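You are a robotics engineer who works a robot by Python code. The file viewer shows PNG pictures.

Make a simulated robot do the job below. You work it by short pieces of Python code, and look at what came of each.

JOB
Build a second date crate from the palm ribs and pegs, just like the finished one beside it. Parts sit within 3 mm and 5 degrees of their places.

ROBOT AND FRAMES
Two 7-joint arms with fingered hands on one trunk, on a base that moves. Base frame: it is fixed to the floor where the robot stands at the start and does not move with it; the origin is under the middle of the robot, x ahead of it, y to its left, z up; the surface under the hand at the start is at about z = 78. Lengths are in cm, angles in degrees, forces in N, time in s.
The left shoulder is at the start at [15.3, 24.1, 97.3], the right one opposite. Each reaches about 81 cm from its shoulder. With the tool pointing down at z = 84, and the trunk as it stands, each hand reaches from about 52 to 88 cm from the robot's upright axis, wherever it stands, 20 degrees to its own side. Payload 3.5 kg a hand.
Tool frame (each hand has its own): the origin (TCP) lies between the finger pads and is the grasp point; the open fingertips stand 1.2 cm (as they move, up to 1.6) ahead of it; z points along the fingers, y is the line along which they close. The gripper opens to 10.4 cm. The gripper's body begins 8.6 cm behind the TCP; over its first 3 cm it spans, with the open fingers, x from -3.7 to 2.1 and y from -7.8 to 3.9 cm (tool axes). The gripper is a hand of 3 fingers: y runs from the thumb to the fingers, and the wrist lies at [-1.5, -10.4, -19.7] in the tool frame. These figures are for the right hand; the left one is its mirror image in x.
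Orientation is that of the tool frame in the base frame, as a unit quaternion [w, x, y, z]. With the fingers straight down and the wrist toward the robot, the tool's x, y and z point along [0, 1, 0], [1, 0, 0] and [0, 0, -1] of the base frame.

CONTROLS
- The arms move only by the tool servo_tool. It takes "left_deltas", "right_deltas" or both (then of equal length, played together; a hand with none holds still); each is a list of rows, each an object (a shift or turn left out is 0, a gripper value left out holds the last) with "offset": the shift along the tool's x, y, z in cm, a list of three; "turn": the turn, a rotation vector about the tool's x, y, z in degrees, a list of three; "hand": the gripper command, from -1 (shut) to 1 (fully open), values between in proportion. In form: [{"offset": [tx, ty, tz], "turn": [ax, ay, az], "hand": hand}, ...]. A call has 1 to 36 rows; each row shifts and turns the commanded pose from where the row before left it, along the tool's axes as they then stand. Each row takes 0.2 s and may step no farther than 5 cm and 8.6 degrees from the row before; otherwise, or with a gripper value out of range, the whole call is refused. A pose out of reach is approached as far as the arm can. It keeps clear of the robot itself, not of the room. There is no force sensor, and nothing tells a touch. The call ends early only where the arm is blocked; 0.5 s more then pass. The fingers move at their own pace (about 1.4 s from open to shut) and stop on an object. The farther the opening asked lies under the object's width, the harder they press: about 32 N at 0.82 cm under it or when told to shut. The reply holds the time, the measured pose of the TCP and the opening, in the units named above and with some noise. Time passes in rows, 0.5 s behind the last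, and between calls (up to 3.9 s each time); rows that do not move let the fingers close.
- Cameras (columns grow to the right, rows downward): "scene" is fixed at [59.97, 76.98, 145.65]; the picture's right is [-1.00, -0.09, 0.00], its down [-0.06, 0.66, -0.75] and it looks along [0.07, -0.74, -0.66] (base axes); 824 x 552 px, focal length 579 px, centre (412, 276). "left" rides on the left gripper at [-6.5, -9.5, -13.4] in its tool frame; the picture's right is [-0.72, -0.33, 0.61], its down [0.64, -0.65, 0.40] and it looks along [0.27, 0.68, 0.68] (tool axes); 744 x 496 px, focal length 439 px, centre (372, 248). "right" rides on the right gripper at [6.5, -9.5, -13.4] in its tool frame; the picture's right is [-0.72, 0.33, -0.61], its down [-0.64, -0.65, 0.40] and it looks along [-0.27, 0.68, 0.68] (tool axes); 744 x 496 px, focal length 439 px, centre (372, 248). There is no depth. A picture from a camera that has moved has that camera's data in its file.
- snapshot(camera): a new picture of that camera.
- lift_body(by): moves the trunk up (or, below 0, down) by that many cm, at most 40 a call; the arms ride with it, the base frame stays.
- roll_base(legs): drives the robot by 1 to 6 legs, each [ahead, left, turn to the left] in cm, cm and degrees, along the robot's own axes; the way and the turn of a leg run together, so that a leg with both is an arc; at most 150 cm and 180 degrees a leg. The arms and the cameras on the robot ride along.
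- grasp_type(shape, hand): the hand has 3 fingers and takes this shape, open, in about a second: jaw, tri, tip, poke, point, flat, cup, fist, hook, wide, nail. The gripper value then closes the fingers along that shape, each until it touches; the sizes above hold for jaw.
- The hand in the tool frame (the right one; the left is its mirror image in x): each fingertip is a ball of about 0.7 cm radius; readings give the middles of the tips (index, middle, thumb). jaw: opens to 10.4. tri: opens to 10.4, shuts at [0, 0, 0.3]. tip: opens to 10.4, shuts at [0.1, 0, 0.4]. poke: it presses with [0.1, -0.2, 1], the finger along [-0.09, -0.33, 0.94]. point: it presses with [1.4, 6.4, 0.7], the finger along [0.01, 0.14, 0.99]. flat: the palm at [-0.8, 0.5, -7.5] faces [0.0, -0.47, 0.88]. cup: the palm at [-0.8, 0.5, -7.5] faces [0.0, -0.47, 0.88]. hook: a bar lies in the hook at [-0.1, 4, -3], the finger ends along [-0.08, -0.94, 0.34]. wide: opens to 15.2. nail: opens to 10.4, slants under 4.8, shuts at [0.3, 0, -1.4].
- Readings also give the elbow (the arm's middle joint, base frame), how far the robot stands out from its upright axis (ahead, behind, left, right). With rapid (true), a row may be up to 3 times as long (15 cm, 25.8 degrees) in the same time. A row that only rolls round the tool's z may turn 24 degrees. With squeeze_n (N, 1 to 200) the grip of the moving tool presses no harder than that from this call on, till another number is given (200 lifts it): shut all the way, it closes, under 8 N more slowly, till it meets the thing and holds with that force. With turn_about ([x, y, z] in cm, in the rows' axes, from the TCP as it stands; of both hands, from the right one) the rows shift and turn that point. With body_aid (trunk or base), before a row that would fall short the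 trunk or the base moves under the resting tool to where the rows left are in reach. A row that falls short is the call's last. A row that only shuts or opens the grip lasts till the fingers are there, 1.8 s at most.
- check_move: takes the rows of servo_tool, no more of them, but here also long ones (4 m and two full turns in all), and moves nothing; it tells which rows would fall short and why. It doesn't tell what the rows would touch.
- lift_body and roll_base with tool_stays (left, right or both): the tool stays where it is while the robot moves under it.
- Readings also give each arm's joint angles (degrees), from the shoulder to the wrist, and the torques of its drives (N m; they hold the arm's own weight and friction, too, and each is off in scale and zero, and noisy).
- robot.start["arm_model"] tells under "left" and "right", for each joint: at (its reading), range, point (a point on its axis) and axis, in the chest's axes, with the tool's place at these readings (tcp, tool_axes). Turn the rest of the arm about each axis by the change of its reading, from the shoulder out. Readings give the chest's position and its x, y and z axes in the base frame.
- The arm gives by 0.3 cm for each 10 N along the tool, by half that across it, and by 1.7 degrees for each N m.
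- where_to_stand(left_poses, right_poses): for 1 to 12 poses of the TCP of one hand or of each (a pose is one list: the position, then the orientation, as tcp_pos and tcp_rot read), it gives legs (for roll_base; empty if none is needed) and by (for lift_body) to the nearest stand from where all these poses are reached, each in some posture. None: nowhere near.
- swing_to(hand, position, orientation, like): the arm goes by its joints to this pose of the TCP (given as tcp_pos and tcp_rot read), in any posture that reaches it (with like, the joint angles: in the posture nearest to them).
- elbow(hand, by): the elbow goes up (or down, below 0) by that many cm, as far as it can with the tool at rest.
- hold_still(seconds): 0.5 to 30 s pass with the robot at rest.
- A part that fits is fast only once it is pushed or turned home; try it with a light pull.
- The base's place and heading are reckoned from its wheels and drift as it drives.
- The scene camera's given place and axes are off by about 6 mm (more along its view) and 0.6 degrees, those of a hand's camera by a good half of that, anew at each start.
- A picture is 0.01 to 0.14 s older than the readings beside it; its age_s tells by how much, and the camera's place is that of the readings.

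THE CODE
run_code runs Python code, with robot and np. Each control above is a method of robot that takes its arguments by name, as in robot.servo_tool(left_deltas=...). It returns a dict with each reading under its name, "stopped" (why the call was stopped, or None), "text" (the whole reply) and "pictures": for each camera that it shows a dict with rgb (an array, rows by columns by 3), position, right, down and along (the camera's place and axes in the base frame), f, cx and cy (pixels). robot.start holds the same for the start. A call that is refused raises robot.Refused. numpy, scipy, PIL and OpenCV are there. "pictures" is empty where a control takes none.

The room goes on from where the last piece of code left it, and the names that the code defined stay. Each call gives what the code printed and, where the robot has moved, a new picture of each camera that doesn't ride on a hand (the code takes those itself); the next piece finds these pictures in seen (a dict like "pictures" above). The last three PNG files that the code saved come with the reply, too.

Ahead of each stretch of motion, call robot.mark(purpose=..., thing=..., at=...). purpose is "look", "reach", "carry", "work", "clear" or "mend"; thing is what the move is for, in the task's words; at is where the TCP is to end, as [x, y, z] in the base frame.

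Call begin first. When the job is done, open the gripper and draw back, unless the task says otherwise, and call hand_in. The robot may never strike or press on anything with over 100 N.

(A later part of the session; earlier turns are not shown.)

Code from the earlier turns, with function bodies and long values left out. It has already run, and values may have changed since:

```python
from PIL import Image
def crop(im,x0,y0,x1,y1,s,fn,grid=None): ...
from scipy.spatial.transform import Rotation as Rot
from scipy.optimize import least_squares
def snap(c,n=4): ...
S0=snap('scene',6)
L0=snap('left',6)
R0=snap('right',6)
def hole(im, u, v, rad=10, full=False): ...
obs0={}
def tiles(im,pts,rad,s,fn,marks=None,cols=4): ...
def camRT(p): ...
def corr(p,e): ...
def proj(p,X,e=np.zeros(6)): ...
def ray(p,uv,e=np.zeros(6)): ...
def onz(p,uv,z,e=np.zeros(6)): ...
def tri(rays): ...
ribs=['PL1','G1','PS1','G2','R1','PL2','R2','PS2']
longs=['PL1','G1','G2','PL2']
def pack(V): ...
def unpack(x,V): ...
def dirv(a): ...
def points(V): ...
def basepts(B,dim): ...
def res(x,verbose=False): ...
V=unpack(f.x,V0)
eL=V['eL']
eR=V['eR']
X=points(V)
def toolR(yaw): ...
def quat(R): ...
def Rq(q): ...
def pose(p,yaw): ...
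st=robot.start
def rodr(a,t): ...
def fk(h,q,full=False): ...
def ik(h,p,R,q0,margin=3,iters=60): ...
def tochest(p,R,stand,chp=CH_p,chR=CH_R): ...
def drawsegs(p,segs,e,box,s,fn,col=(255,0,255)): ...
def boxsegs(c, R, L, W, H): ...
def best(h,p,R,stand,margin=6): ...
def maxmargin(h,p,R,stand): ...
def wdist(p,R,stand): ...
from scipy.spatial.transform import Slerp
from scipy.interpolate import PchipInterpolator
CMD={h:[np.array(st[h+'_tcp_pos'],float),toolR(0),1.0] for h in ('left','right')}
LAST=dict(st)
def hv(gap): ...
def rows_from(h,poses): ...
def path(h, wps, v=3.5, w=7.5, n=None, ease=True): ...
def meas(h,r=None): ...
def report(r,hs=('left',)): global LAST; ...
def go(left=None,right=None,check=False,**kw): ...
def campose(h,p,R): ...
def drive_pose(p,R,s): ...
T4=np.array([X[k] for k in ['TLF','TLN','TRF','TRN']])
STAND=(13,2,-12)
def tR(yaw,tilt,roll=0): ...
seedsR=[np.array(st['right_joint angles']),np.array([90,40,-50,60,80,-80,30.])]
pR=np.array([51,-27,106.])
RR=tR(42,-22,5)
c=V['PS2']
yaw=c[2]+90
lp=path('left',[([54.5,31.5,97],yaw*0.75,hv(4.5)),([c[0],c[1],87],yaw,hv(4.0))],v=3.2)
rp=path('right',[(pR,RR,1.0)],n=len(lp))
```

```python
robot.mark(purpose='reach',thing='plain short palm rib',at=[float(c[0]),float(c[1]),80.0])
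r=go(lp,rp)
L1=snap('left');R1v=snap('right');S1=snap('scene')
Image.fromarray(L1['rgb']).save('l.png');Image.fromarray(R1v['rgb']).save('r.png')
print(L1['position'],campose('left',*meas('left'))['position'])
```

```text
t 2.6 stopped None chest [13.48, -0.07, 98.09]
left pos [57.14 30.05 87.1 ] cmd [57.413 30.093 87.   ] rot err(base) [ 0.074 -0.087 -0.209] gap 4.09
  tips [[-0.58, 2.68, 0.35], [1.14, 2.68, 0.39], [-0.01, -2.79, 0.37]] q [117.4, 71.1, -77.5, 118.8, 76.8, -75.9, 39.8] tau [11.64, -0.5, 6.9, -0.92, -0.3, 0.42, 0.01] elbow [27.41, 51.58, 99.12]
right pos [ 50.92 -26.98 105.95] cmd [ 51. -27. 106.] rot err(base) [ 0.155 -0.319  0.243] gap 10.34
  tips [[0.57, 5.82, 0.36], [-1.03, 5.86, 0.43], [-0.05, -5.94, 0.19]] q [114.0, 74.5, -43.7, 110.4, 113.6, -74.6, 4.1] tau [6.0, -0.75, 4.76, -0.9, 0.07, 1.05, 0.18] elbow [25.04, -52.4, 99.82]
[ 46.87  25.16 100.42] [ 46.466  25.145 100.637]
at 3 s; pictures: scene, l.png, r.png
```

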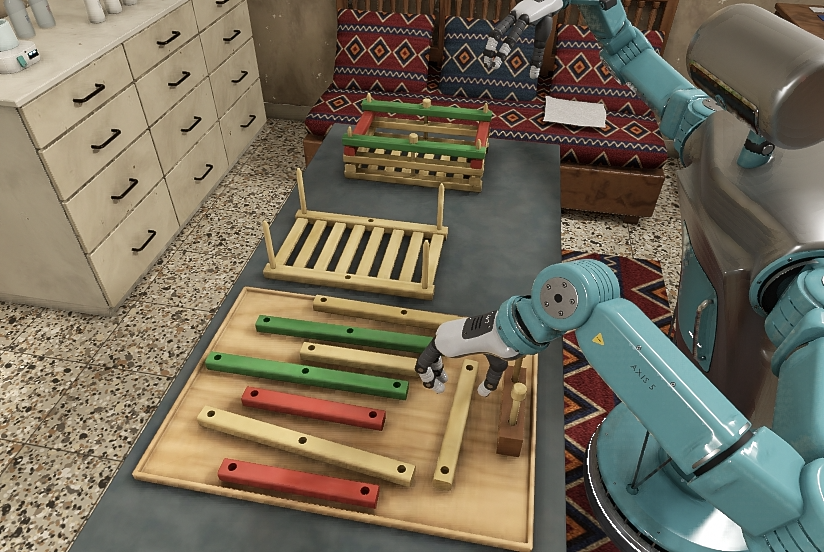

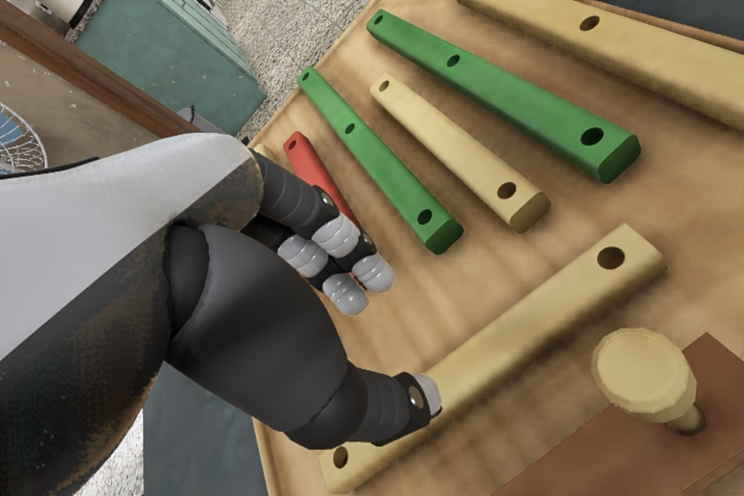

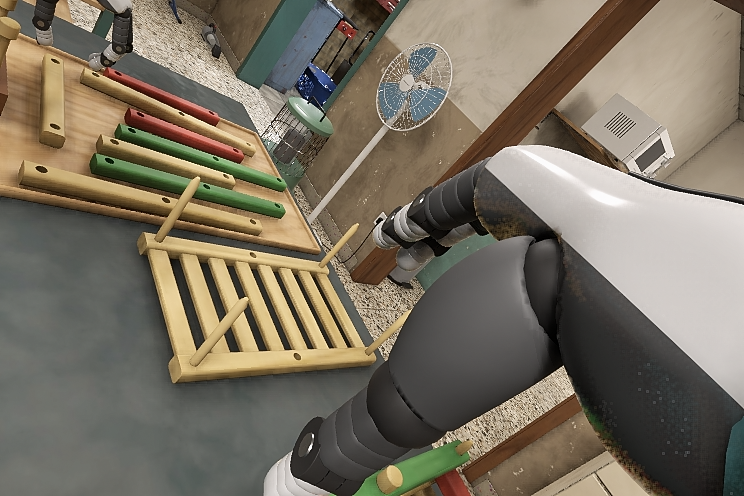

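```python
for r_ in L1['rs']: print(r_['pictures']['left']['position'],r_['pictures']['left']['along'],r_['pictures']['left']['age_s'])
for r_ in R1v['rs']: print(r_['pictures']['right']['position'],r_['pictures']['right']['along'])
print(r['text'])
def fkb(h,r):
    p,R=fk(h,r[h+'_joint angles']);C=np.array(r['chest axes']).T
    return C@p+r['chest position'],C@R
for h,p0,p1 in (('left',L0,L1),('right',R0,R1v)):
    for rr,pp,cm in ((st,p0,None),(r,p1,CMD[h])):
        Rc,tc=camRT(pp)
        for nm,(p,R) in (('meas',meas(h,rr)),('fk',fkb(h,rr)))+((('cmd',cm[:2]),) if cm else ()):
            print(h,nm,p,R.T@(tc-p),Rot.from_matrix(R.T@Rc).as_rotvec(degrees=True))
ck=robot.check_move(left_deltas=[{'offset':[0,0,0]}]); print(ck.keys(),ck['text'])
```

```text
[ 46.87  25.16 100.42] [ 0.719  0.156 -0.677] 0.022
[ 46.87  25.16 100.42] [ 0.719  0.156 -0.677] 0.022
[ 46.87  25.16 100.42] [ 0.719  0.156 -0.677] 0.022
[ 46.87  25.16 100.42] [ 0.719  0.156 -0.677] 0.022
[ 37.04 -32.33 115.41] [ 0.806  0.45  -0.385]
[ 37.04 -32.33 115.41] [ 0.806  0.45  -0.385]
[ 37.04 -32.33 115.41] [ 0.806  0.45  -0.385]
[ 37.04 -32.33 115.41] [ 0.806  0.45  -0.385]
time_s: 2.6
left_tcp_pos: [57.14, 30.05, 87.1]
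left_tcp_rot: [0.0, 0.762, 0.647, 0.001]
left_finger_gap: 4.09
left_shape: jaw
left_fingertips: [[-0.58, 2.68, 0.35], [1.14, 2.68, 0.39], [-0.01, -2.79, 0.37]]
left_joint angles: [117.4, 71.1, -77.5, 118.8, 76.8, -75.9, 39.8]
left_joint torques: [11.64, -0.5, 6.9, -0.92, -0.3, 0.42, 0.01]
left_elbow: [27.41, 51.58, 99.12]
right_tcp_pos: [50.92, -26.98, 105.95]
right_tcp_rot: [0.04, 0.389, 0.9, 0.194]
right_finger_gap: 10.34
right_shape: jaw
right_fingertips: [[0.57, 5.82, 0.36], [-1.03, 5.86, 0.43], [-0.05, -5.94, 0.19]]
right_joint angles: [114.0, 74.5, -43.7, 110.4, 113.6, -74.6, 4.1]
right_joint torques: [6.0, -0.75, 4.76, -0.9, 0.07, 1.05, 0.18]
right_elbow: [25.04, -52.4, 99.82]
left joints allow a turn about the tool's z of: [180.0, -150.0]
right joints allow a turn about the tool's z of: [130.0, -90.0]
trunk travel left (down, up): [-7.5, 67.9]
robot x, y, heading: [0.15, -0.01, -0.2]
stands out: [63.8, 24.0, 58.5, 59.6]
chest position: [13.48, -0.07, 98.09]
chest axes: [[0.9285, 0.0, -0.3713], [0.0, 1.0, 0.0], [0.3713, 0.0, 0.9285]]
left meas [ 45.55  36.83 109.38] [ -6.55  -9.72 -13.56] [ -38.79   -47.985 -134.427]
left fk [ 45.318  36.881 109.38 ] [ -6.585  -9.514 -13.551] [ -38.76   -48.056 -134.299]
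left meas [57.14 30.05 87.1 ] [ -6.47   -9.324 -13.342] [ -38.954  -47.868 -134.373]
left fk [57.361 30.018 86.987] [ -6.452  -9.562 -13.456] [ -38.871  -47.958 -134.357]
left cmd [57.413 30.093 87.   ] [ -6.542  -9.628 -13.42 ] [ -38.963  -47.953 -134.121]
right meas [ 55.4  -11.86 107.83] [  6.54  -9.48 -13.24] [-38.845  47.888 134.372]
right fk [ 55.335 -11.876 107.714] [  6.55   -9.409 -13.363] [-38.805  47.893 134.434]
right meas [ 50.92 -26.98 105.95] [  6.557  -9.232 -13.511] [-38.87   48.075 134.365]
right fk [ 51.116 -27.014 105.96 ] [  6.727  -9.319 -13.549] [-38.875  47.913 134.386]
right cmd [ 51. -27. 106.] [  6.575  -9.401 -13.425] [-38.837  48.507 134.02 ]
dict_keys(['stopped', 'text', 'every row is in reach', 'left fingertips at the last pose, as now bent (base frame)', 'pictures']) every row is in reach
left fingertips at the last pose, as now bent (base frame): [[59.8, 29.1, 86.7], [60.1, 30.7, 86.7], [54.5, 30.5, 86.8]]
at 3 s; pictures: scene
```

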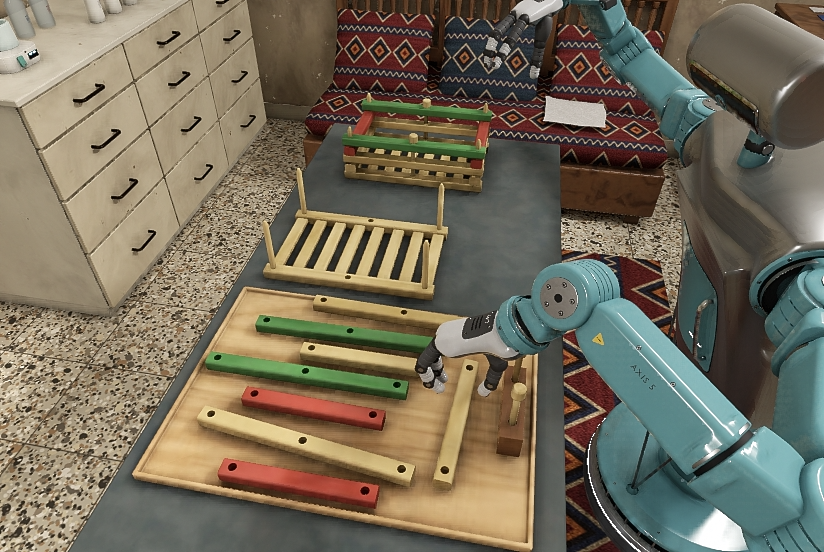

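```python
def holeshape(p,Xh,e,d=1.06,R=np.eye(3)):
    th=np.linspace(0,2*np.pi,36,endpoint=False)
    q=proj(p,Xh+(d/2*np.c_[np.cos(th),np.sin(th),0*th])@R.T,e)
    # centre of projected ellipse area vs projected centre
    x,y=q.T;x1,y1=np.roll(x,-1),np.roll(y,-1);cr=x*y1-x1*y
    cen=np.array([((x+x1)*cr).sum(),((y+y1)*cr).sum()])/(3*cr.sum())
    return cen,2*np.sqrt(2*np.linalg.eigvalsh(np.cov(q.T,bias=True)))
def findhole(p,Xh,e,tol=6,shift=(0,0),verbose=False):
    R_,t_=corr(p,e)
    if ((Xh-t_)@R_)[2]<3: return None
    uv=proj(p,Xh,e);cen,ax=holeshape(p,Xh,e);H,W=p['rgb'].shape[:2]
    g=uv+shift
    if not(ax[1]/2+1<g[0]<W-ax[1]/2-1 and ax[0]/2+1<g[1]<H-ax[0]/2-1): return None
    best_=None
    rad=int(min(38,ax[1]*0.75+4))
    st_=max(1.5,ax[0]/3)
    offs=[(0,0)]+[(a*st_*k,b*st_*k) for k in (1,2) for a,b in [(1,0),(-1,0),(0,1),(0,-1),(.7,.7),(-.7,.7),(.7,-.7),(-.7,-.7)]]
    for du,dv in offs:
        if np.hypot(du,dv)>tol: continue
        try:
            with np.errstate(all='ignore'): h=hole(p['rgb'],g[0]-.5+du,g[1]-.5+dv,rad,True)
        except Exception: h=None
        if h is None: continue
        if np.all(abs(h[1]-ax)<0.13*ax+0.55) and np.linalg.norm(h[0]-g)<tol+1:
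            h2=hole(p['rgb'],h[0][0]-.5,h[0][1]-.5,rad,True)
            if h2 is not None and np.all(abs(h2[1]-ax)<0.13*ax+0.55): return h2[0]-(cen-uv)
    return None
import warnings; warnings.filterwarnings('ignore')
def auto(p,e,keys,X,tol=6):
    o={}
    for k in keys:
        h=findhole(p,X[k],e,tol)
        if h is not None: o[k]=h
    return o
def ribkeys(rs): return [r+s for r in rs for s in ('amb' if r in longs else 'ab')]
oL1=auto(L1,eL,ribkeys(ribs)+['HL','HR'],X,8); oR1=auto(R1v,eR,ribkeys(ribs)+['HL','HR'],X,4)
for k in oL1: print('L',k,oL1[k],oL1[k]-proj(L1,X[k],eL))
for k in oR1: print('R',k,oR1[k],oR1[k]-proj(R1v,X[k],eR))
tiles(R1v['rgb'],[proj(R1v,X[k],eR) for k in ['TLF','TLN','TRN','HL']],12,14,'a.png')
```

```text
L PL1m [589.58   23.414] [-1.181  3.623]
L G1a [378.679  19.925] [0.752 2.287]
L G1m [453.361  60.725] [0.191 2.533]
L G1b [591.941 136.538] [-1.604  2.687]
L PS1a [384.238  85.992] [0.76  2.023]
L PS1b [506.71  190.558] [-0.794  1.818]
L G2a [305.713  76.713] [1.105 1.625]
L G2m [349.888 128.698] [0.9   1.623]
L G2b [424.76  216.927] [0.158 1.278]
L R1a [292.346 145.065] [1.078 1.23 ]
L PS2a [610.819 257.973] [-2.301  1.359]
L PS2b [340.663 457.41 ] [ 0.59  -1.177]
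R PL1a [252.903 221.846] [ 0.844 -2.358]
R PL1m [166.046 200.325] [ 1.042 -2.552]
R PL1b [ 41.699 169.433] [ 1.264 -2.927]
R G1a [277.384 205.706] [ 0.843 -2.063]
R G1m [206.665 186.766] [ 0.817 -2.367]
R G1b [109.549 160.867] [ 1.014 -2.611]
R PS1a [225.977 176.349] [ 0.69 -2.2 ]
R PS1b [114.57  141.938] [ 1.043 -2.403]
R G2a [279.114 179.981] [ 0.747 -1.943]
R G2m [215.875 158.812] [ 0.841 -2.029]
R G2b [131.899 130.547] [ 0.855 -2.335]
R R1a [235.825 150.637] [ 0.73  -1.992]
R R1b [140.461 114.592] [ 0.874 -2.274]
R PL2a [248.619 144.446] [ 0.568 -1.928]
R PL2b [95.683 74.785] [ 0.812 -2.262]
R R2b [118.081  73.459] [ 0.782 -2.233]
R PS2a [ 55.148 126.62 ] [ 1.07  -2.627]
R PS2b [55.401 61.239] [ 0.89  -2.357]
R HL [252.982 255.064] [ 0.842 -2.255]
R HR [297.304 356.644] [ 0.977 -2.569]
at 3 s; pictures: a.png
```

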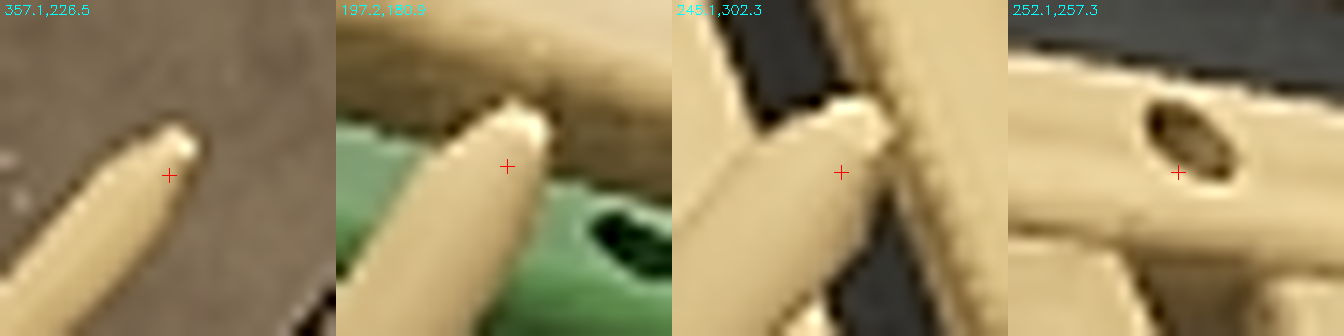

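```python
oR1.update({'TLF':np.array((357.9,224.2)),'TLN':np.array((198.5,177.9)),'TRN':np.array((246.8,298.4))})
for nm in 'SR':
    for k in ['BLF','BLN','BRF','BRN']: obs0[nm].pop(k,None)
# view: dict(c=camera letter,p=picture,ob=obs,od=odometry epoch,name)
VIEWS=[dict(c='S',p=S0,ob=obs0['S'],od=0,n='S0'),dict(c='L',p=L0,ob=obs0['L'],od=0,n='L0'),dict(c='R',p=R0,ob=obs0['R'],od=0,n='R0'),dict(c='L',p=L1,ob=oL1,od=0,n='L1'),dict(c='R',p=R1v,ob=oR1,od=0,n='R1')]
PIV=np.array([70,10,0.])
def odo(V,od):
    if od==0: return np.eye(3),np.zeros(3)
    o=V['od%d'%od];Rz=rodr([0,0,1],np.radians(o[2])); return Rz,PIV-Rz@PIV+[o[0],o[1],0]
def vcam(V,w):
    # true camera (world) as a picture-like dict
    p=w['p'];R,t=corr(p,V['e'+w['c']])
    if w['c']!='S':
        n=V.get('n'+w['n'],np.zeros(6)); R=Rot.from_rotvec(np.radians(n[3:])).as_matrix()@R; t=t+n[:3]
        Rz,tz=odo(V,w['od']); R=Rz@R;t=Rz@t+tz
    return dict(position=t,right=R[:,0],down=R[:,1],along=R[:,2],f=p['f'],cx=p['cx'],cy=p['cy'],rgb=p['rgb'])
SN=np.array([.06,.06,.06,.08,.08,.08]); SCALE_SD=1.0
def ba(V,verbose=False,show=True):
    V=dict(V)
    for w in VIEWS:
        if w['c']!='S' and 'n'+w['n'] not in V: V['n'+w['n']]=np.zeros(6)
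        if w['od'] and 'od%d'%w['od'] not in V: V['od%d'%w['od']]=np.zeros(3)
    def res(x,vb=False):
        U=unpack(x,V);X=points(U);o=[]
        for w in VIEWS:
            ks=list(w['ob']);d=proj(vcam(U,w),np.array([X[k] for k in ks]))-np.array([w['ob'][k] for k in ks])
            sig=np.array([0.35 if k[0] in 'TB' else 0.15 for k in ks])[:,None]
            o.append((d/sig).ravel())
            if vb: print(w['n'],len(ks),'rms',np.sqrt((d**2).mean()).round(3),'worst',ks[np.abs(d).max(1).argmax()],d[np.abs(d).max(1).argmax()],U.get('n'+w['n']))
            if w['c']!='S': o.append(U['n'+w['n']]/SN)
        o+=[U['eS']/[.4,.4,.7,.4,.4,.4],U['eL']/[.22,.22,.4,.25,.25,.25],U['eR']/[.22,.22,.4,.25,.25,.25],[(U['dim'][0]-27)/SCALE_SD]]
        for k in U:
            if k.startswith('od'): o.append(U[k]/[1.5,1.5,2])
        return np.concatenate(o)
    f=least_squares(res,pack(V),loss='soft_l1',f_scale=2);U=unpack(f.x,V);sd=unpack(np.sqrt(np.diag(np.linalg.inv(f.jac.T@f.jac))),V)
    if show:
        res(f.x,True)
        for k in U:
            if k[0]!='n': print(k,U[k],sd[k])
    return U
V=ba(V)
```

```text
S0 26 rms 0.056 worst TLF [ 0.26  -0.046] None
L0 20 rms 0.03 worst G1b [-0.017  0.066] [ 0.048  0.044 -0.065  0.049  0.034 -0.015]
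R0 11 rms 0.12 worst TRF [0.146 0.308] [ 0.042 -0.007  0.055  0.004 -0.059  0.015]
L1 12 rms 0.032 worst PS1a [-0.083 -0.016] [-0.061 -0.019  0.058 -0.058 -0.035  0.018]
R1 23 rms 0.074 worst TRN [-0.204  0.344] [-0.023 -0.013 -0.061 -0.024  0.051 -0.017]
PL1 [66.657 11.48  -6.11 ] [0.119 0.134 0.127]
G1 [74.541 16.447 -3.809] [0.129 0.145 0.122]
PS1 [71.198 21.23  -4.803] [0.131 0.151 0.127]
G2 [79.523 24.97  -4.652] [0.142 0.163 0.124]
R1 [77.173 30.533 -5.794] [0.146 0.172 0.133]
PL2 [ 77.182  36.313 -11.603] [0.153 0.184 0.127]
R2 [76.495 41.655 -4.771] [0.16  0.196 0.137]
PS2 [ 57.232  30.22  -99.088] [0.139 0.166 0.121]
base [76.592 -5.039 -4.775] [0.118 0.123 0.125]
dim [27.002 16.997 80.672 80.067 90.062] [0.081 0.051 0.171 0.172 0.167]
eS [ 0.34  -0.47  -0.691  0.266  0.197 -0.67 ] [0.22  0.195 0.314 0.055 0.097 0.086]
eL [-0.068  0.239  0.136  0.042 -0.068 -0.055] [0.144 0.178 0.167 0.094 0.086 0.097]
eR [ 0.1    0.028 -0.401  0.017  0.003  0.169] [0.167 0.109 0.158 0.095 0.092 0.085]
at 3 s; pictures: none, as the robot has not moved
```

```python
SCALE_SD=0.01
V=ba(V,show=False);X=points(V);print(V['dim'],V['PS2'])
c=V['PS2'];zg=V['dim'][2]-0.47
lp=path('left',[([c[0],c[1],zg],c[2]+90,None)],v=2.0)
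lp+=[(lp[-1][0],lp[-1][1],-1.0)]
r=go(lp)
L2=snap('left');S2=snap('scene')
Image.fromarray(L2['rgb']).save('l.png');crop(S2['rgb'],400,300,560,500,5,'a.png')
print(L2['position'])
```

```text
[27.    16.996 80.673 80.068 90.062] [ 57.232  30.217 -99.088]
t 5.8 stopped None chest [13.15, -0.19, 98.22]
left pos [56.88 30.02 81.45] cmd [57.232 30.217 80.203] rot err(base) [ 0.174  0.149 -0.244] gap 0.7
  tips [[-0.5, -0.25, 0.24], [1.22, 0.23, 0.12], [-0.04, -2.31, 0.22]] q [111.7, 73.2, -82.8, 121.6, 69.8, -68.1, 42.7] tau [1.45, -0.59, -1.22, -1.23, -0.91, 0.01, -0.15] elbow [26.64, 51.93, 98.0]
[46.42 25.09 94.95]
at 6 s; pictures: scene, l.png, a.png
```

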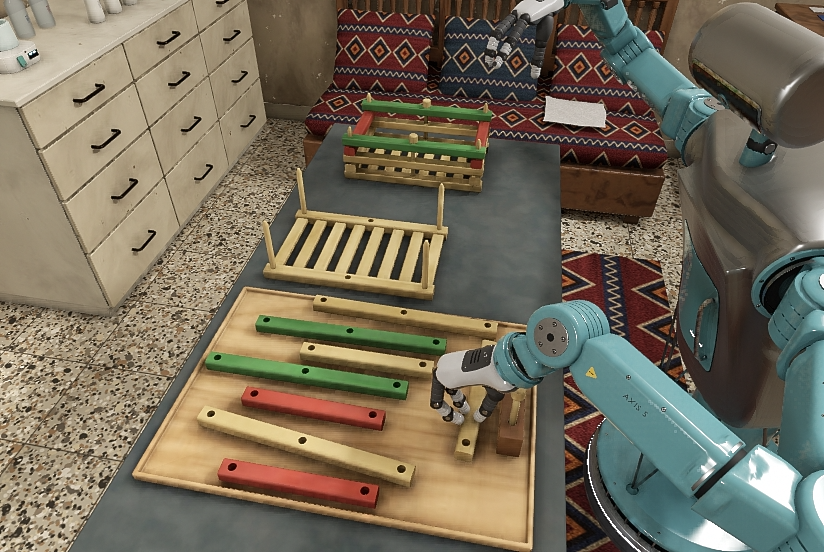

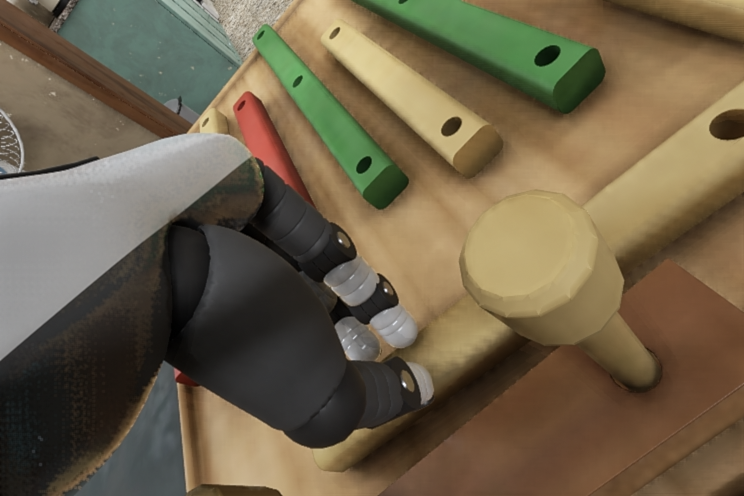

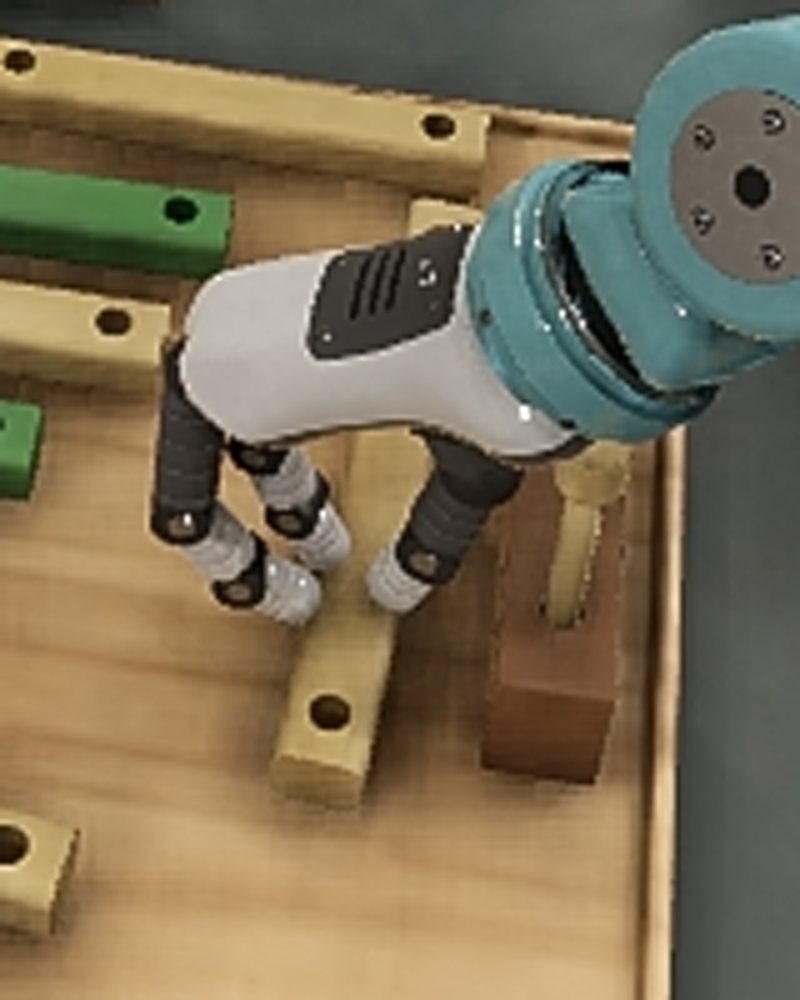

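```python
tau0=np.array([11.64,-0.5,6.9,-0.92,-0.3,0.42,0.01]);tau=np.array(r['left_joint torques'])
def jac(h,r):
    p,R,P,A=fk(h,r[h+'_joint angles'],True);C=np.array(r['chest axes']).T
    return (np.cross(A,p-P)@C.T)/100,A@C.T,C@R
Jv,Jw,Rt=jac('left',r)
for nm,pt in (('tips',[0,-1,0.8]),('peg',[0.7,-6.5,-8])):
    d=Rt@np.array(pt)/100
    J=Jv+np.cross(Jw,d)
    F,rs,_,_=np.linalg.lstsq(J,-(tau-tau0),rcond=None);print(nm,F,J@F+(tau-tau0))
W=np.linalg.lstsq(np.c_[Jv,Jw],-(tau-tau0),rcond=None)[0];print(W,Rt.T@W[:3],Rt.T@W[3:])
crop(S2['rgb'],470,330,550,470,9,'a.png',10);crop(S0['rgb'],470,330,550,470,9,'b.png',10)
R2v=snap('right');crop(R2v['rgb'],0,0,160,190,6,'r.png',20)
```

```text
tips [-7.209  0.388 26.341] [-0.66   0.523  0.512  0.676 -0.78   0.684  0.027]
peg [-4.936 -0.442 28.354] [-0.508  0.143  0.523  0.311 -0.651  0.221 -0.007]
[-3.305  0.109 30.99   0.445  2.694 -0.178] [ -0.39   -3.461 -30.968] [2.73  0.002 0.182]
at 6 s; pictures: a.png, b.png, r.png
```

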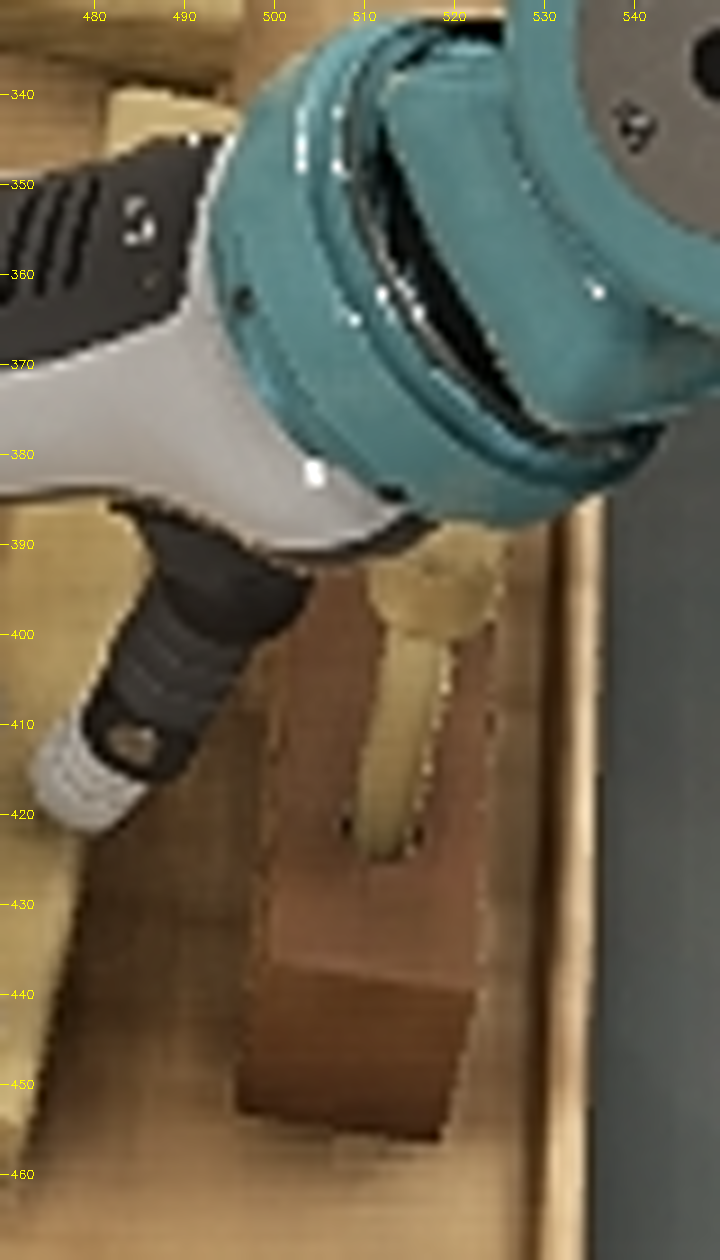

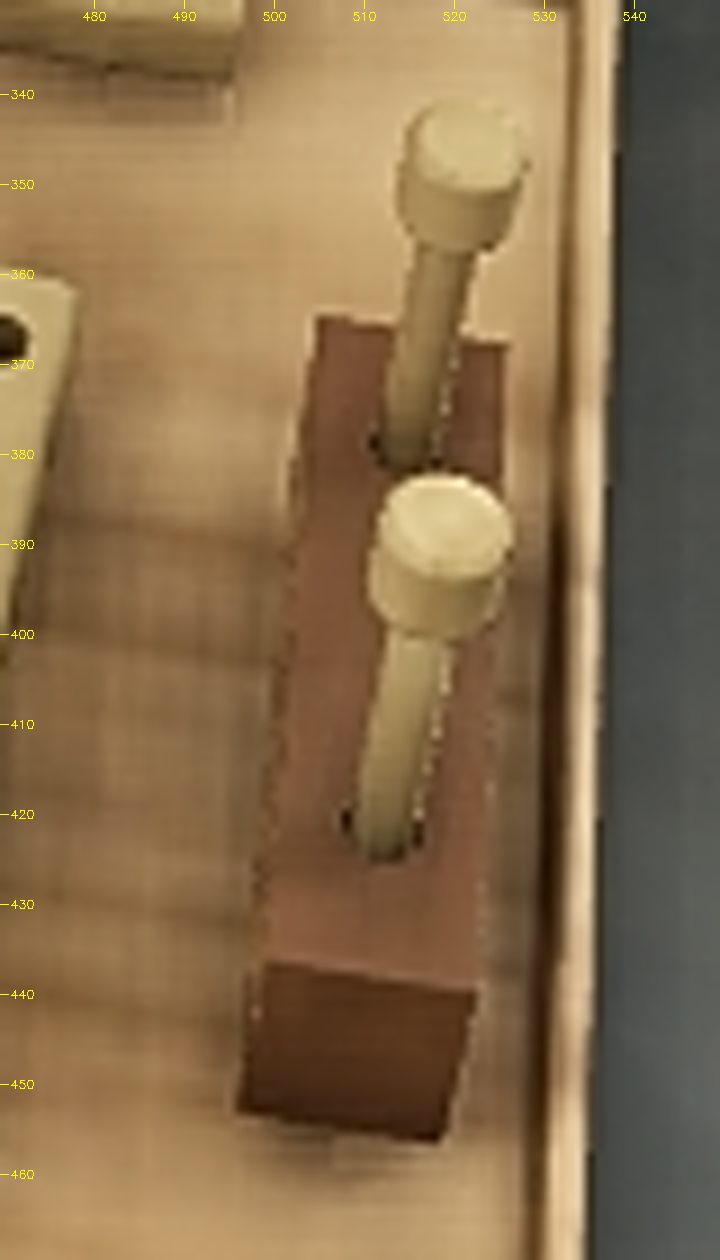

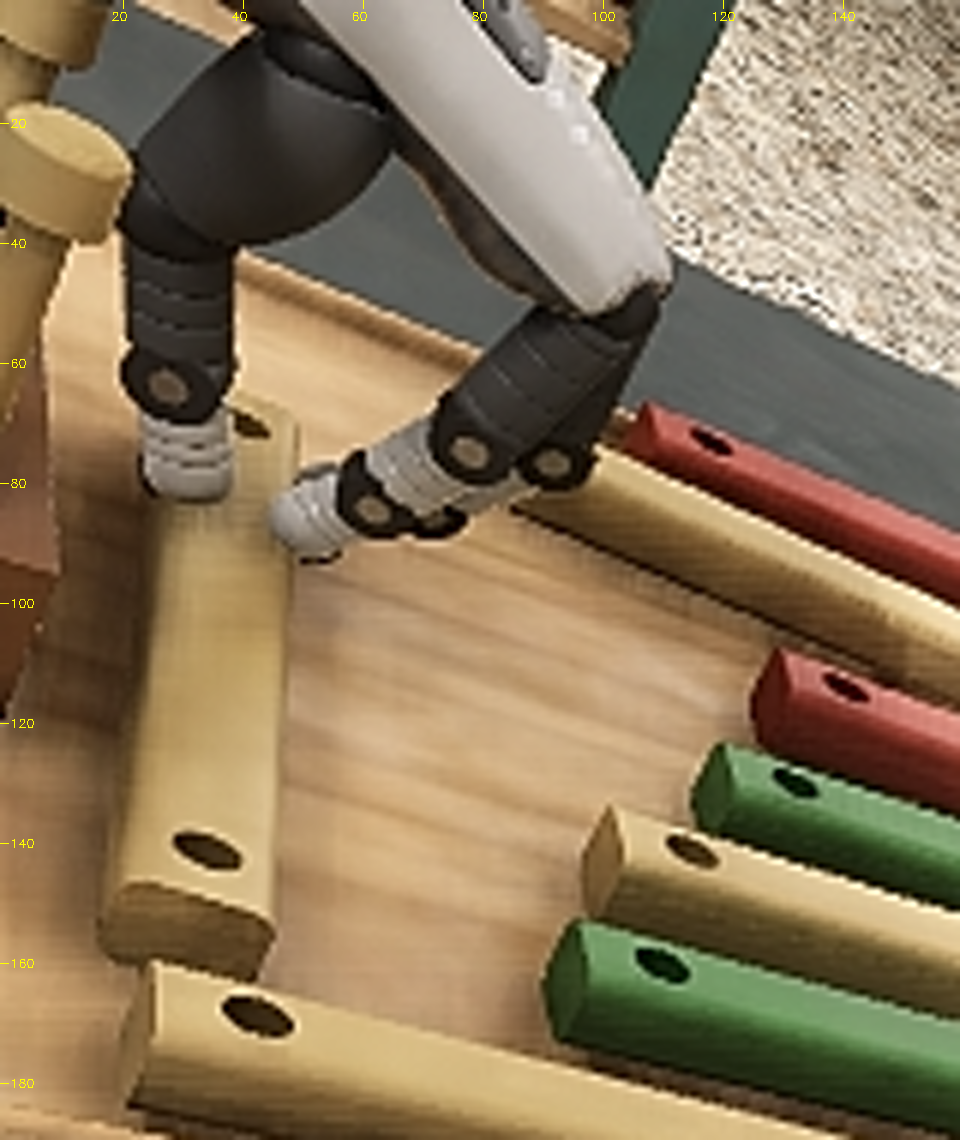

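```python
eS=V['eS'];eL=V['eL'];eR=V['eR']
hb_s=hole(S2['rgb'],465.5,442,8);hb_l=None
ha_r=hole(R2v['rgb'],34,141,10);ha_l=hole(L2['rgb'],728,124,30)
print(hb_s,ha_r,ha_l)
print('b',onz(S2,hb_s,80.67,eS),tri([ray(S2,hb_s,eS),ray(R2v,(41,70.2),eR)]))
print('a',onz(R2v,ha_r,80.67,eR),tri([ray(L2,(729,124.5),eL),ray(R2v,ha_r,eR)]))
print('peg1 top',tri([ray(S0,(521.9,346.2),eS),ray(L0,(657.8,260),eL),ray(L1,(640,368),eL),ray(L2,(529,252),eL)]))
print('peg2 top',tri([ray(S0,(519.3,388.4),eS),ray(L0,(568,314),eL)]))
o=auto(L2,eL,ribkeys(ribs),X,12)
for k in o: print(k,o[k]-proj(L2,X[k],eL))
print(r['text'])
```

```text
[465.995 442.555] [ 34.566 141.856] [735.876 124.826]
b [56.058 34.391 80.67 ] [56.096 34.207 80.411]
a [53.01  17.048 80.67 ] [53.22  17.458 80.421]
peg1 top [49.664 24.95  89.591]
peg2 top [50.274 31.92  89.587]
G1b [ 1.377 -2.103]
PS1a [ 0.318 -1.439]
PS1b [ 0.644 -1.639]
G2a [ 0.081 -1.215]
G2m [ 0.105 -1.318]
G2b [ 0.194 -1.358]
R1a [-0.129 -1.168]
PL2a [-0.077 -1.175]
time_s: 5.8
left_tcp_pos: [56.88, 30.02, 81.45]
left_tcp_rot: [-0.002, 0.762, 0.647, 0.0]
left_finger_gap: 0.7
left_shape: jaw
left_fingertips: [[-0.5, -0.25, 0.24], [1.22, 0.23, 0.12], [-0.04, -2.31, 0.22]]
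left_joint angles: [111.7, 73.2, -82.8, 121.6, 69.8, -68.1, 42.7]
left_joint torques: [1.45, -0.59, -1.22, -1.23, -0.91, 0.01, -0.15]
left_elbow: [26.64, 51.93, 98.0]
right_tcp_pos: [50.81, -26.97, 106.01]
right_tcp_rot: [0.04, 0.39, 0.899, 0.194]
right_finger_gap: 10.34
right_shape: jaw
right_fingertips: [[0.57, 5.82, 0.36], [-1.03, 5.86, 0.43], [-0.05, -5.94, 0.19]]
right_joint angles: [113.8, 74.5, -43.8, 110.4, 113.5, -74.6, 4.1]
right_joint torques: [5.71, -0.14, 4.92, -0.77, 0.11, 1.12, 0.09]
right_elbow: [25.04, -52.4, 99.82]
left joints allow a turn about the tool's z of: [190.0, -150.0]
trunk travel left (down, up): [-7.5, 67.9]
robot x, y, heading: [0.14, -0.01, -0.2]
stands out: [61.6, 24.0, 58.7, 59.7]
chest position: [13.15, -0.19, 98.22]
chest axes: [[0.9297, 0.0004, -0.3682], [-0.0001, 1.0, 0.001], [0.3682, -0.0009, 0.9297]]
at 6 s; pictures: none, as the robot has not moved
```

```python
def tipsW(r,cam=None,h='left'):
    p,R=meas(h,r)
    if cam is not None: p=cam['position']-R@np.array([-6.52,-9.53,-13.45])
    return p+np.array(r[h+'_fingertips'])@R.T
def ballsegs(p,e,C,rad=0.7):
    R_,t=corr(p,e);s=[]
    for c in C:
        d=(c-t)/np.linalg.norm(c-t);a=np.cross(d,[0,0,1]);a/=np.linalg.norm(a);b=np.cross(d,a)
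        s.append([c+rad*(a*np.cos(x)+b*np.sin(x)) for x in np.linspace(0,2*np.pi,25)])
    return s
r2=r;C=tipsW(r2,L2);print(C)
cen=np.array([54.65,25.83,80.67]);bs=boxsegs(cen,rodr([0,0,1],np.radians(-99.75)),20,2.4,1.8)
drawsegs(L2,ballsegs(L2,eL,C)+bs,eL,(280,220,520,480),4,'a.png')
drawsegs(R2v,ballsegs(R2v,eR,C)+bs,eR,(0,40,100,170),8,'b.png')
drawsegs(S2,ballsegs(S2,eS,C)+bs,eS,(420,370,530,470),9,'c.png')
print(np.abs(S2['rgb'][396:425,508:528].astype(int)-S0['rgb'][396:425,508:528]).mean())
```

```text
[[56.518 29.567 81.247]
 [57.271 31.186 81.37 ]
 [54.56  30.355 81.275]]
9.676436781609196
at 6 s; pictures: a.png, b.png, c.png
```

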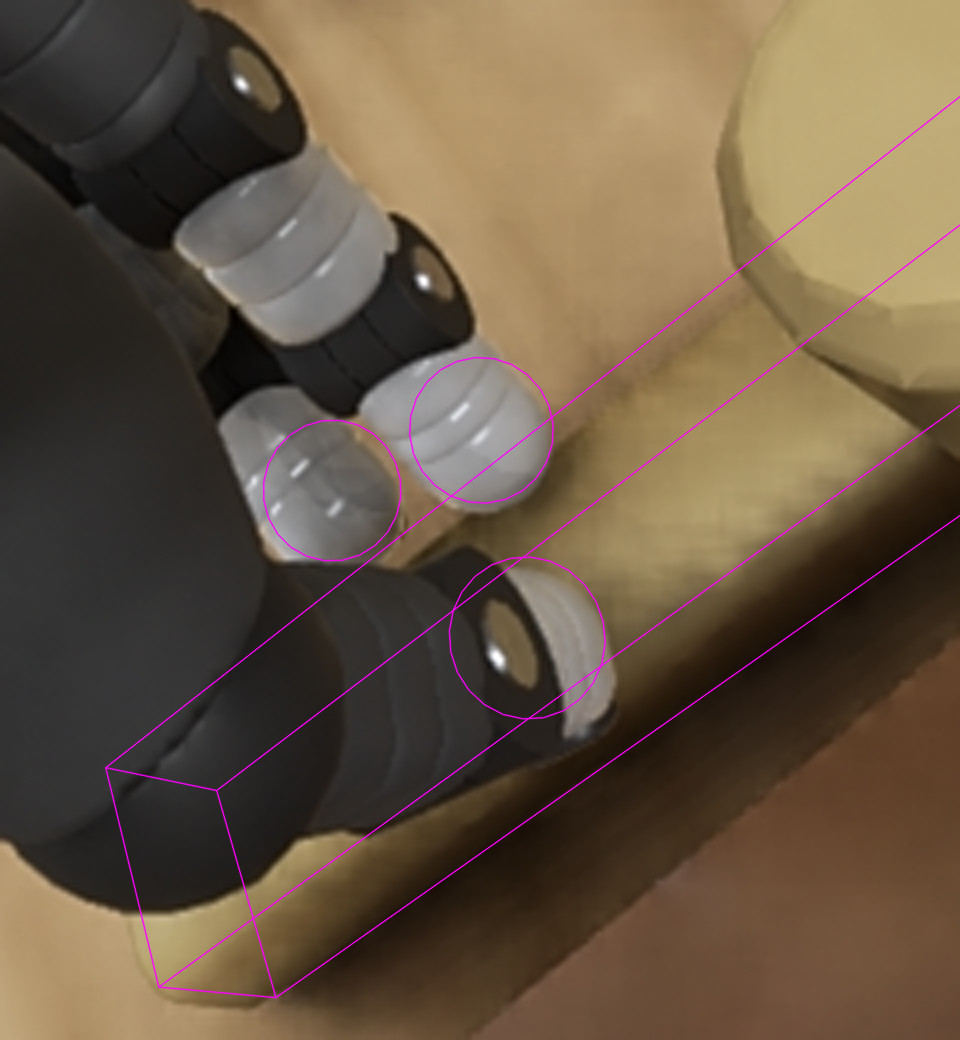

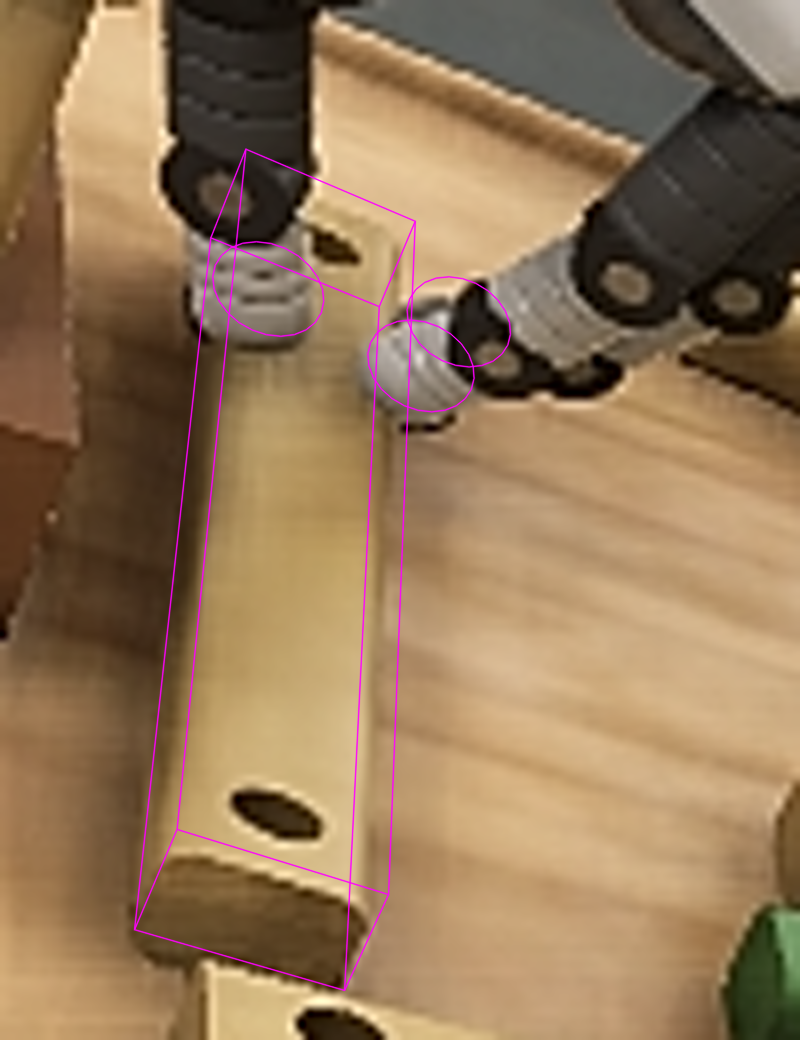

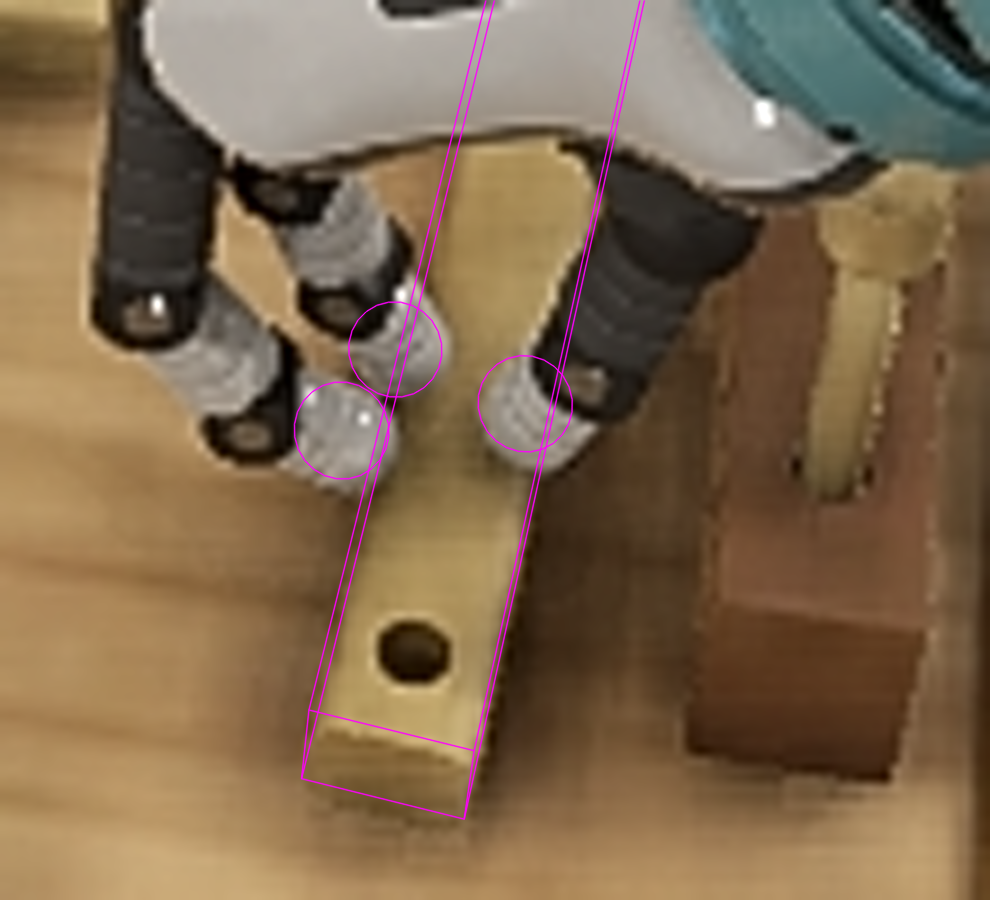

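```python
p0=CMD['left'][0].copy()
dest=np.array([p0[0]+3.7,p0[1]+2.4,81.3])
robot.mark(purpose='mend',thing='plain short palm rib',at=dest.tolist())
lp=path('left',[([p0[0]-0.1,p0[1]-0.05,81.3],None,None)],n=2,ease=False)
CM=list(CMD['left']);CMD['left']=list(lp[-1]);lp+=path('left',[(dest,None,None)],n=6);CMD['left']=CM
r=go(lp,squeeze_n=2)
L3=snap('left');S3=snap('scene');R3v=snap('right')
Image.fromarray(L3['rgb']).save('l.png');crop(S3['rgb'],380,300,560,500,5,'a.png');crop(R3v['rgb'],0,0,160,190,5,'r.png',20)
```

```text
t 7.9 stopped None chest [13.25, -0.09, 98.23]
left pos [60.72 32.59 81.59] cmd [60.932 32.617 81.3  ] rot err(base) [-0.074  0.087  0.005] gap 0.5
  tips [[-0.53, -0.12, 0.27], [1.05, 0.42, 0.43], [0.05, -2.26, 0.29]] q [110.9, 70.7, -81.7, 111.2, 72.3, -65.8, 34.7] tau [10.83, -0.08, 5.03, -0.65, -0.4, 0.03, -0.06] elbow [28.1, 51.44, 97.6]
at 8 s; pictures: scene, l.png, a.png, r.png
```

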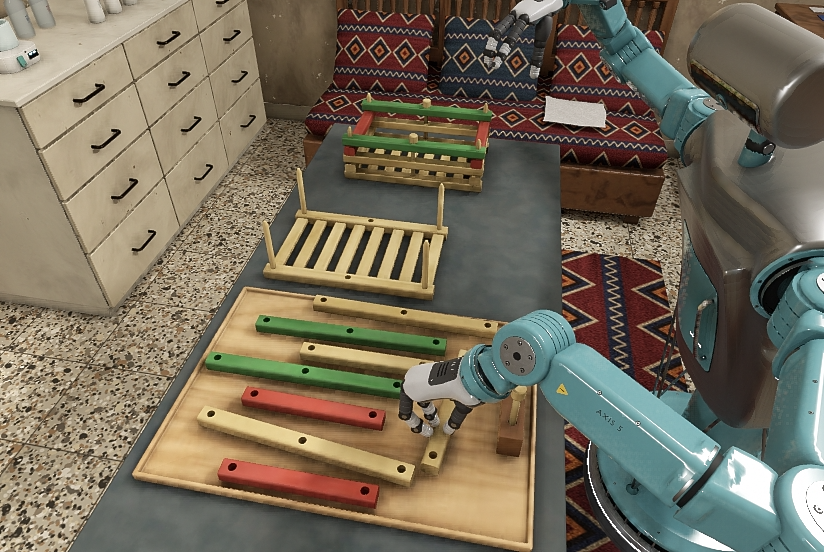

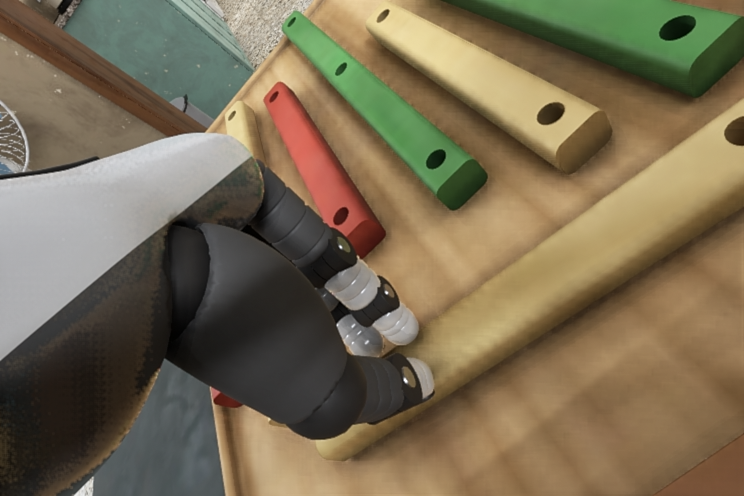

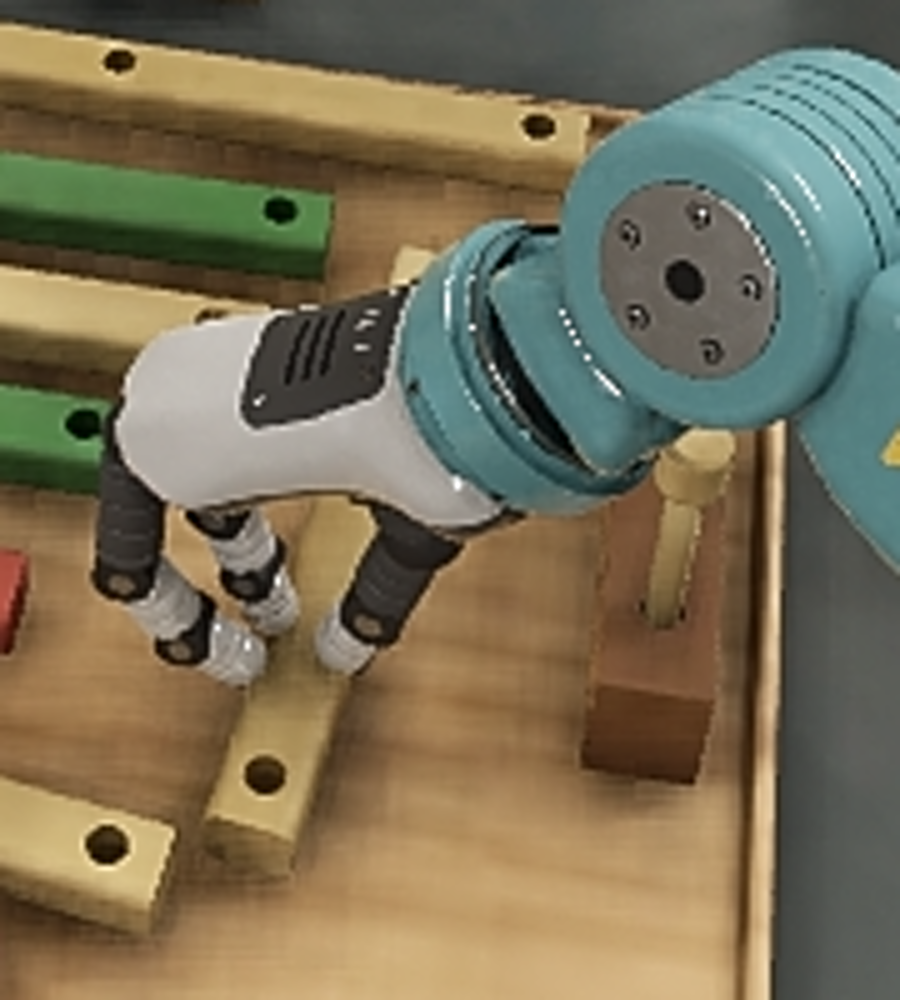

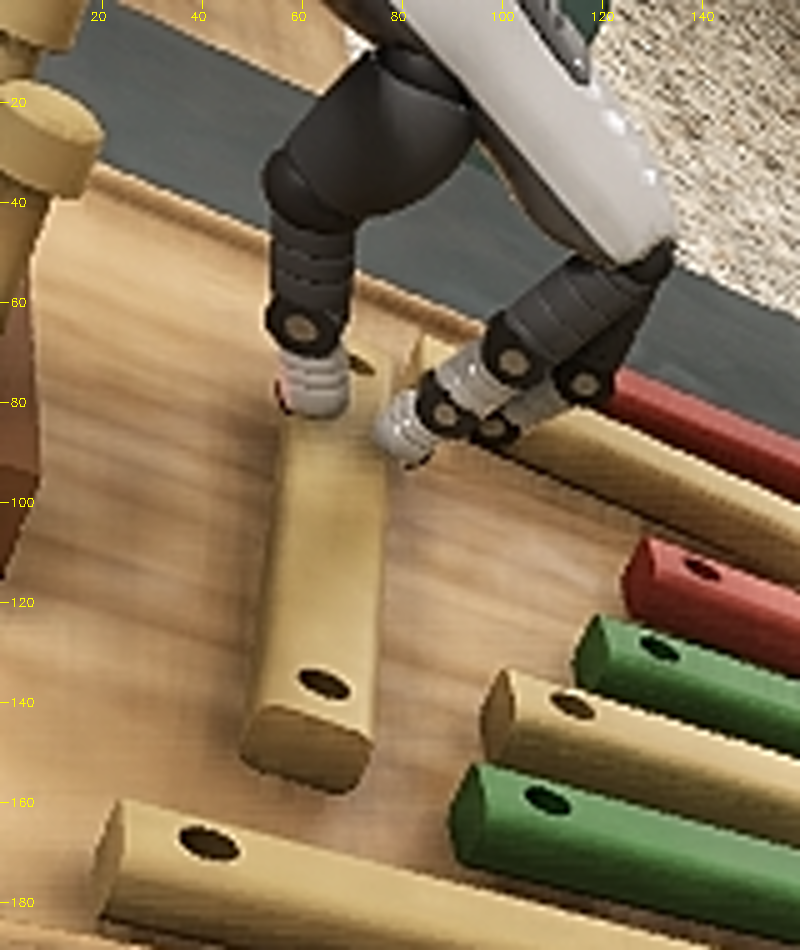

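```python
def refine_view(p,c,keys,od=0,tol=8,extra=None):
    # true camera of a new picture, by fitting its small pose noise to known static holes
    w=dict(c=c,p=p,od=od,n='tmp');X=points(V)
    cam=vcam(V,w)
    if c=='S': return cam,{}
    ob=auto(cam,np.zeros(6),keys,X,tol)
    if extra: ob.update(extra)
    if not ob: return cam,ob
    ks=list(ob)
    def res(n):
        U=dict(V);U['ntmp']=n
        return np.r_[((proj(vcam(U,w),np.array([X[k] for k in ks]))-np.array([ob[k] for k in ks]))/0.25).ravel(),n/SN/1.3]
    f=least_squares(res,np.zeros(6),loss='soft_l1',f_scale=2);U=dict(V);U['ntmp']=f.x
    print(c,'view fit',len(ks),'n',f.x,'rms',np.sqrt(np.mean(f.fun[:-6]**2))*0.25)
    return vcam(U,w),ob
others=[r_ for r_ in ribs if r_!='PS2']
cL,oL3=refine_view(L3,'L',ribkeys(others));cR,oR3=refine_view(R3v,'R',ribkeys(others)+['HL','HR']);cS,_=refine_view(S3,'S',[])
hb=hole(S3['rgb'],432.5,454.5,8);ha=hole(R3v['rgb'],64.5,136,9)
b=onz(cS,hb,V['dim'][2]);a=onz(cR,ha,V['dim'][2]);print(a,b,np.linalg.norm(a-b))
print(proj(cL,a),proj(cR,b))
cen=(a+b)/2;ang=np.degrees(np.arctan2(*(a-b)[1::-1]));print(cen,ang)
bs=boxsegs(cen,rodr([0,0,1],np.radians(ang)),20,2.4,1.8)
drawsegs(cL,bs,np.zeros(6),(300,90,744,480),3,'a.png')
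```

```text
L view fit 9 n [-0.008  0.108  0.021  0.027  0.016  0.139] rms 0.051780617750595635
R view fit 16 n [ 0.028  0.111  0.157  0.118  0.03  -0.033] rms 0.07285175795874933
[56.6   20.012 80.673] [60.186 36.662 80.673] 17.031623708911532
[749.389 129.622] [70.8   72.709]
[58.393 28.337 80.673] -102.15469261970469
at 8 s; pictures: a.png
```

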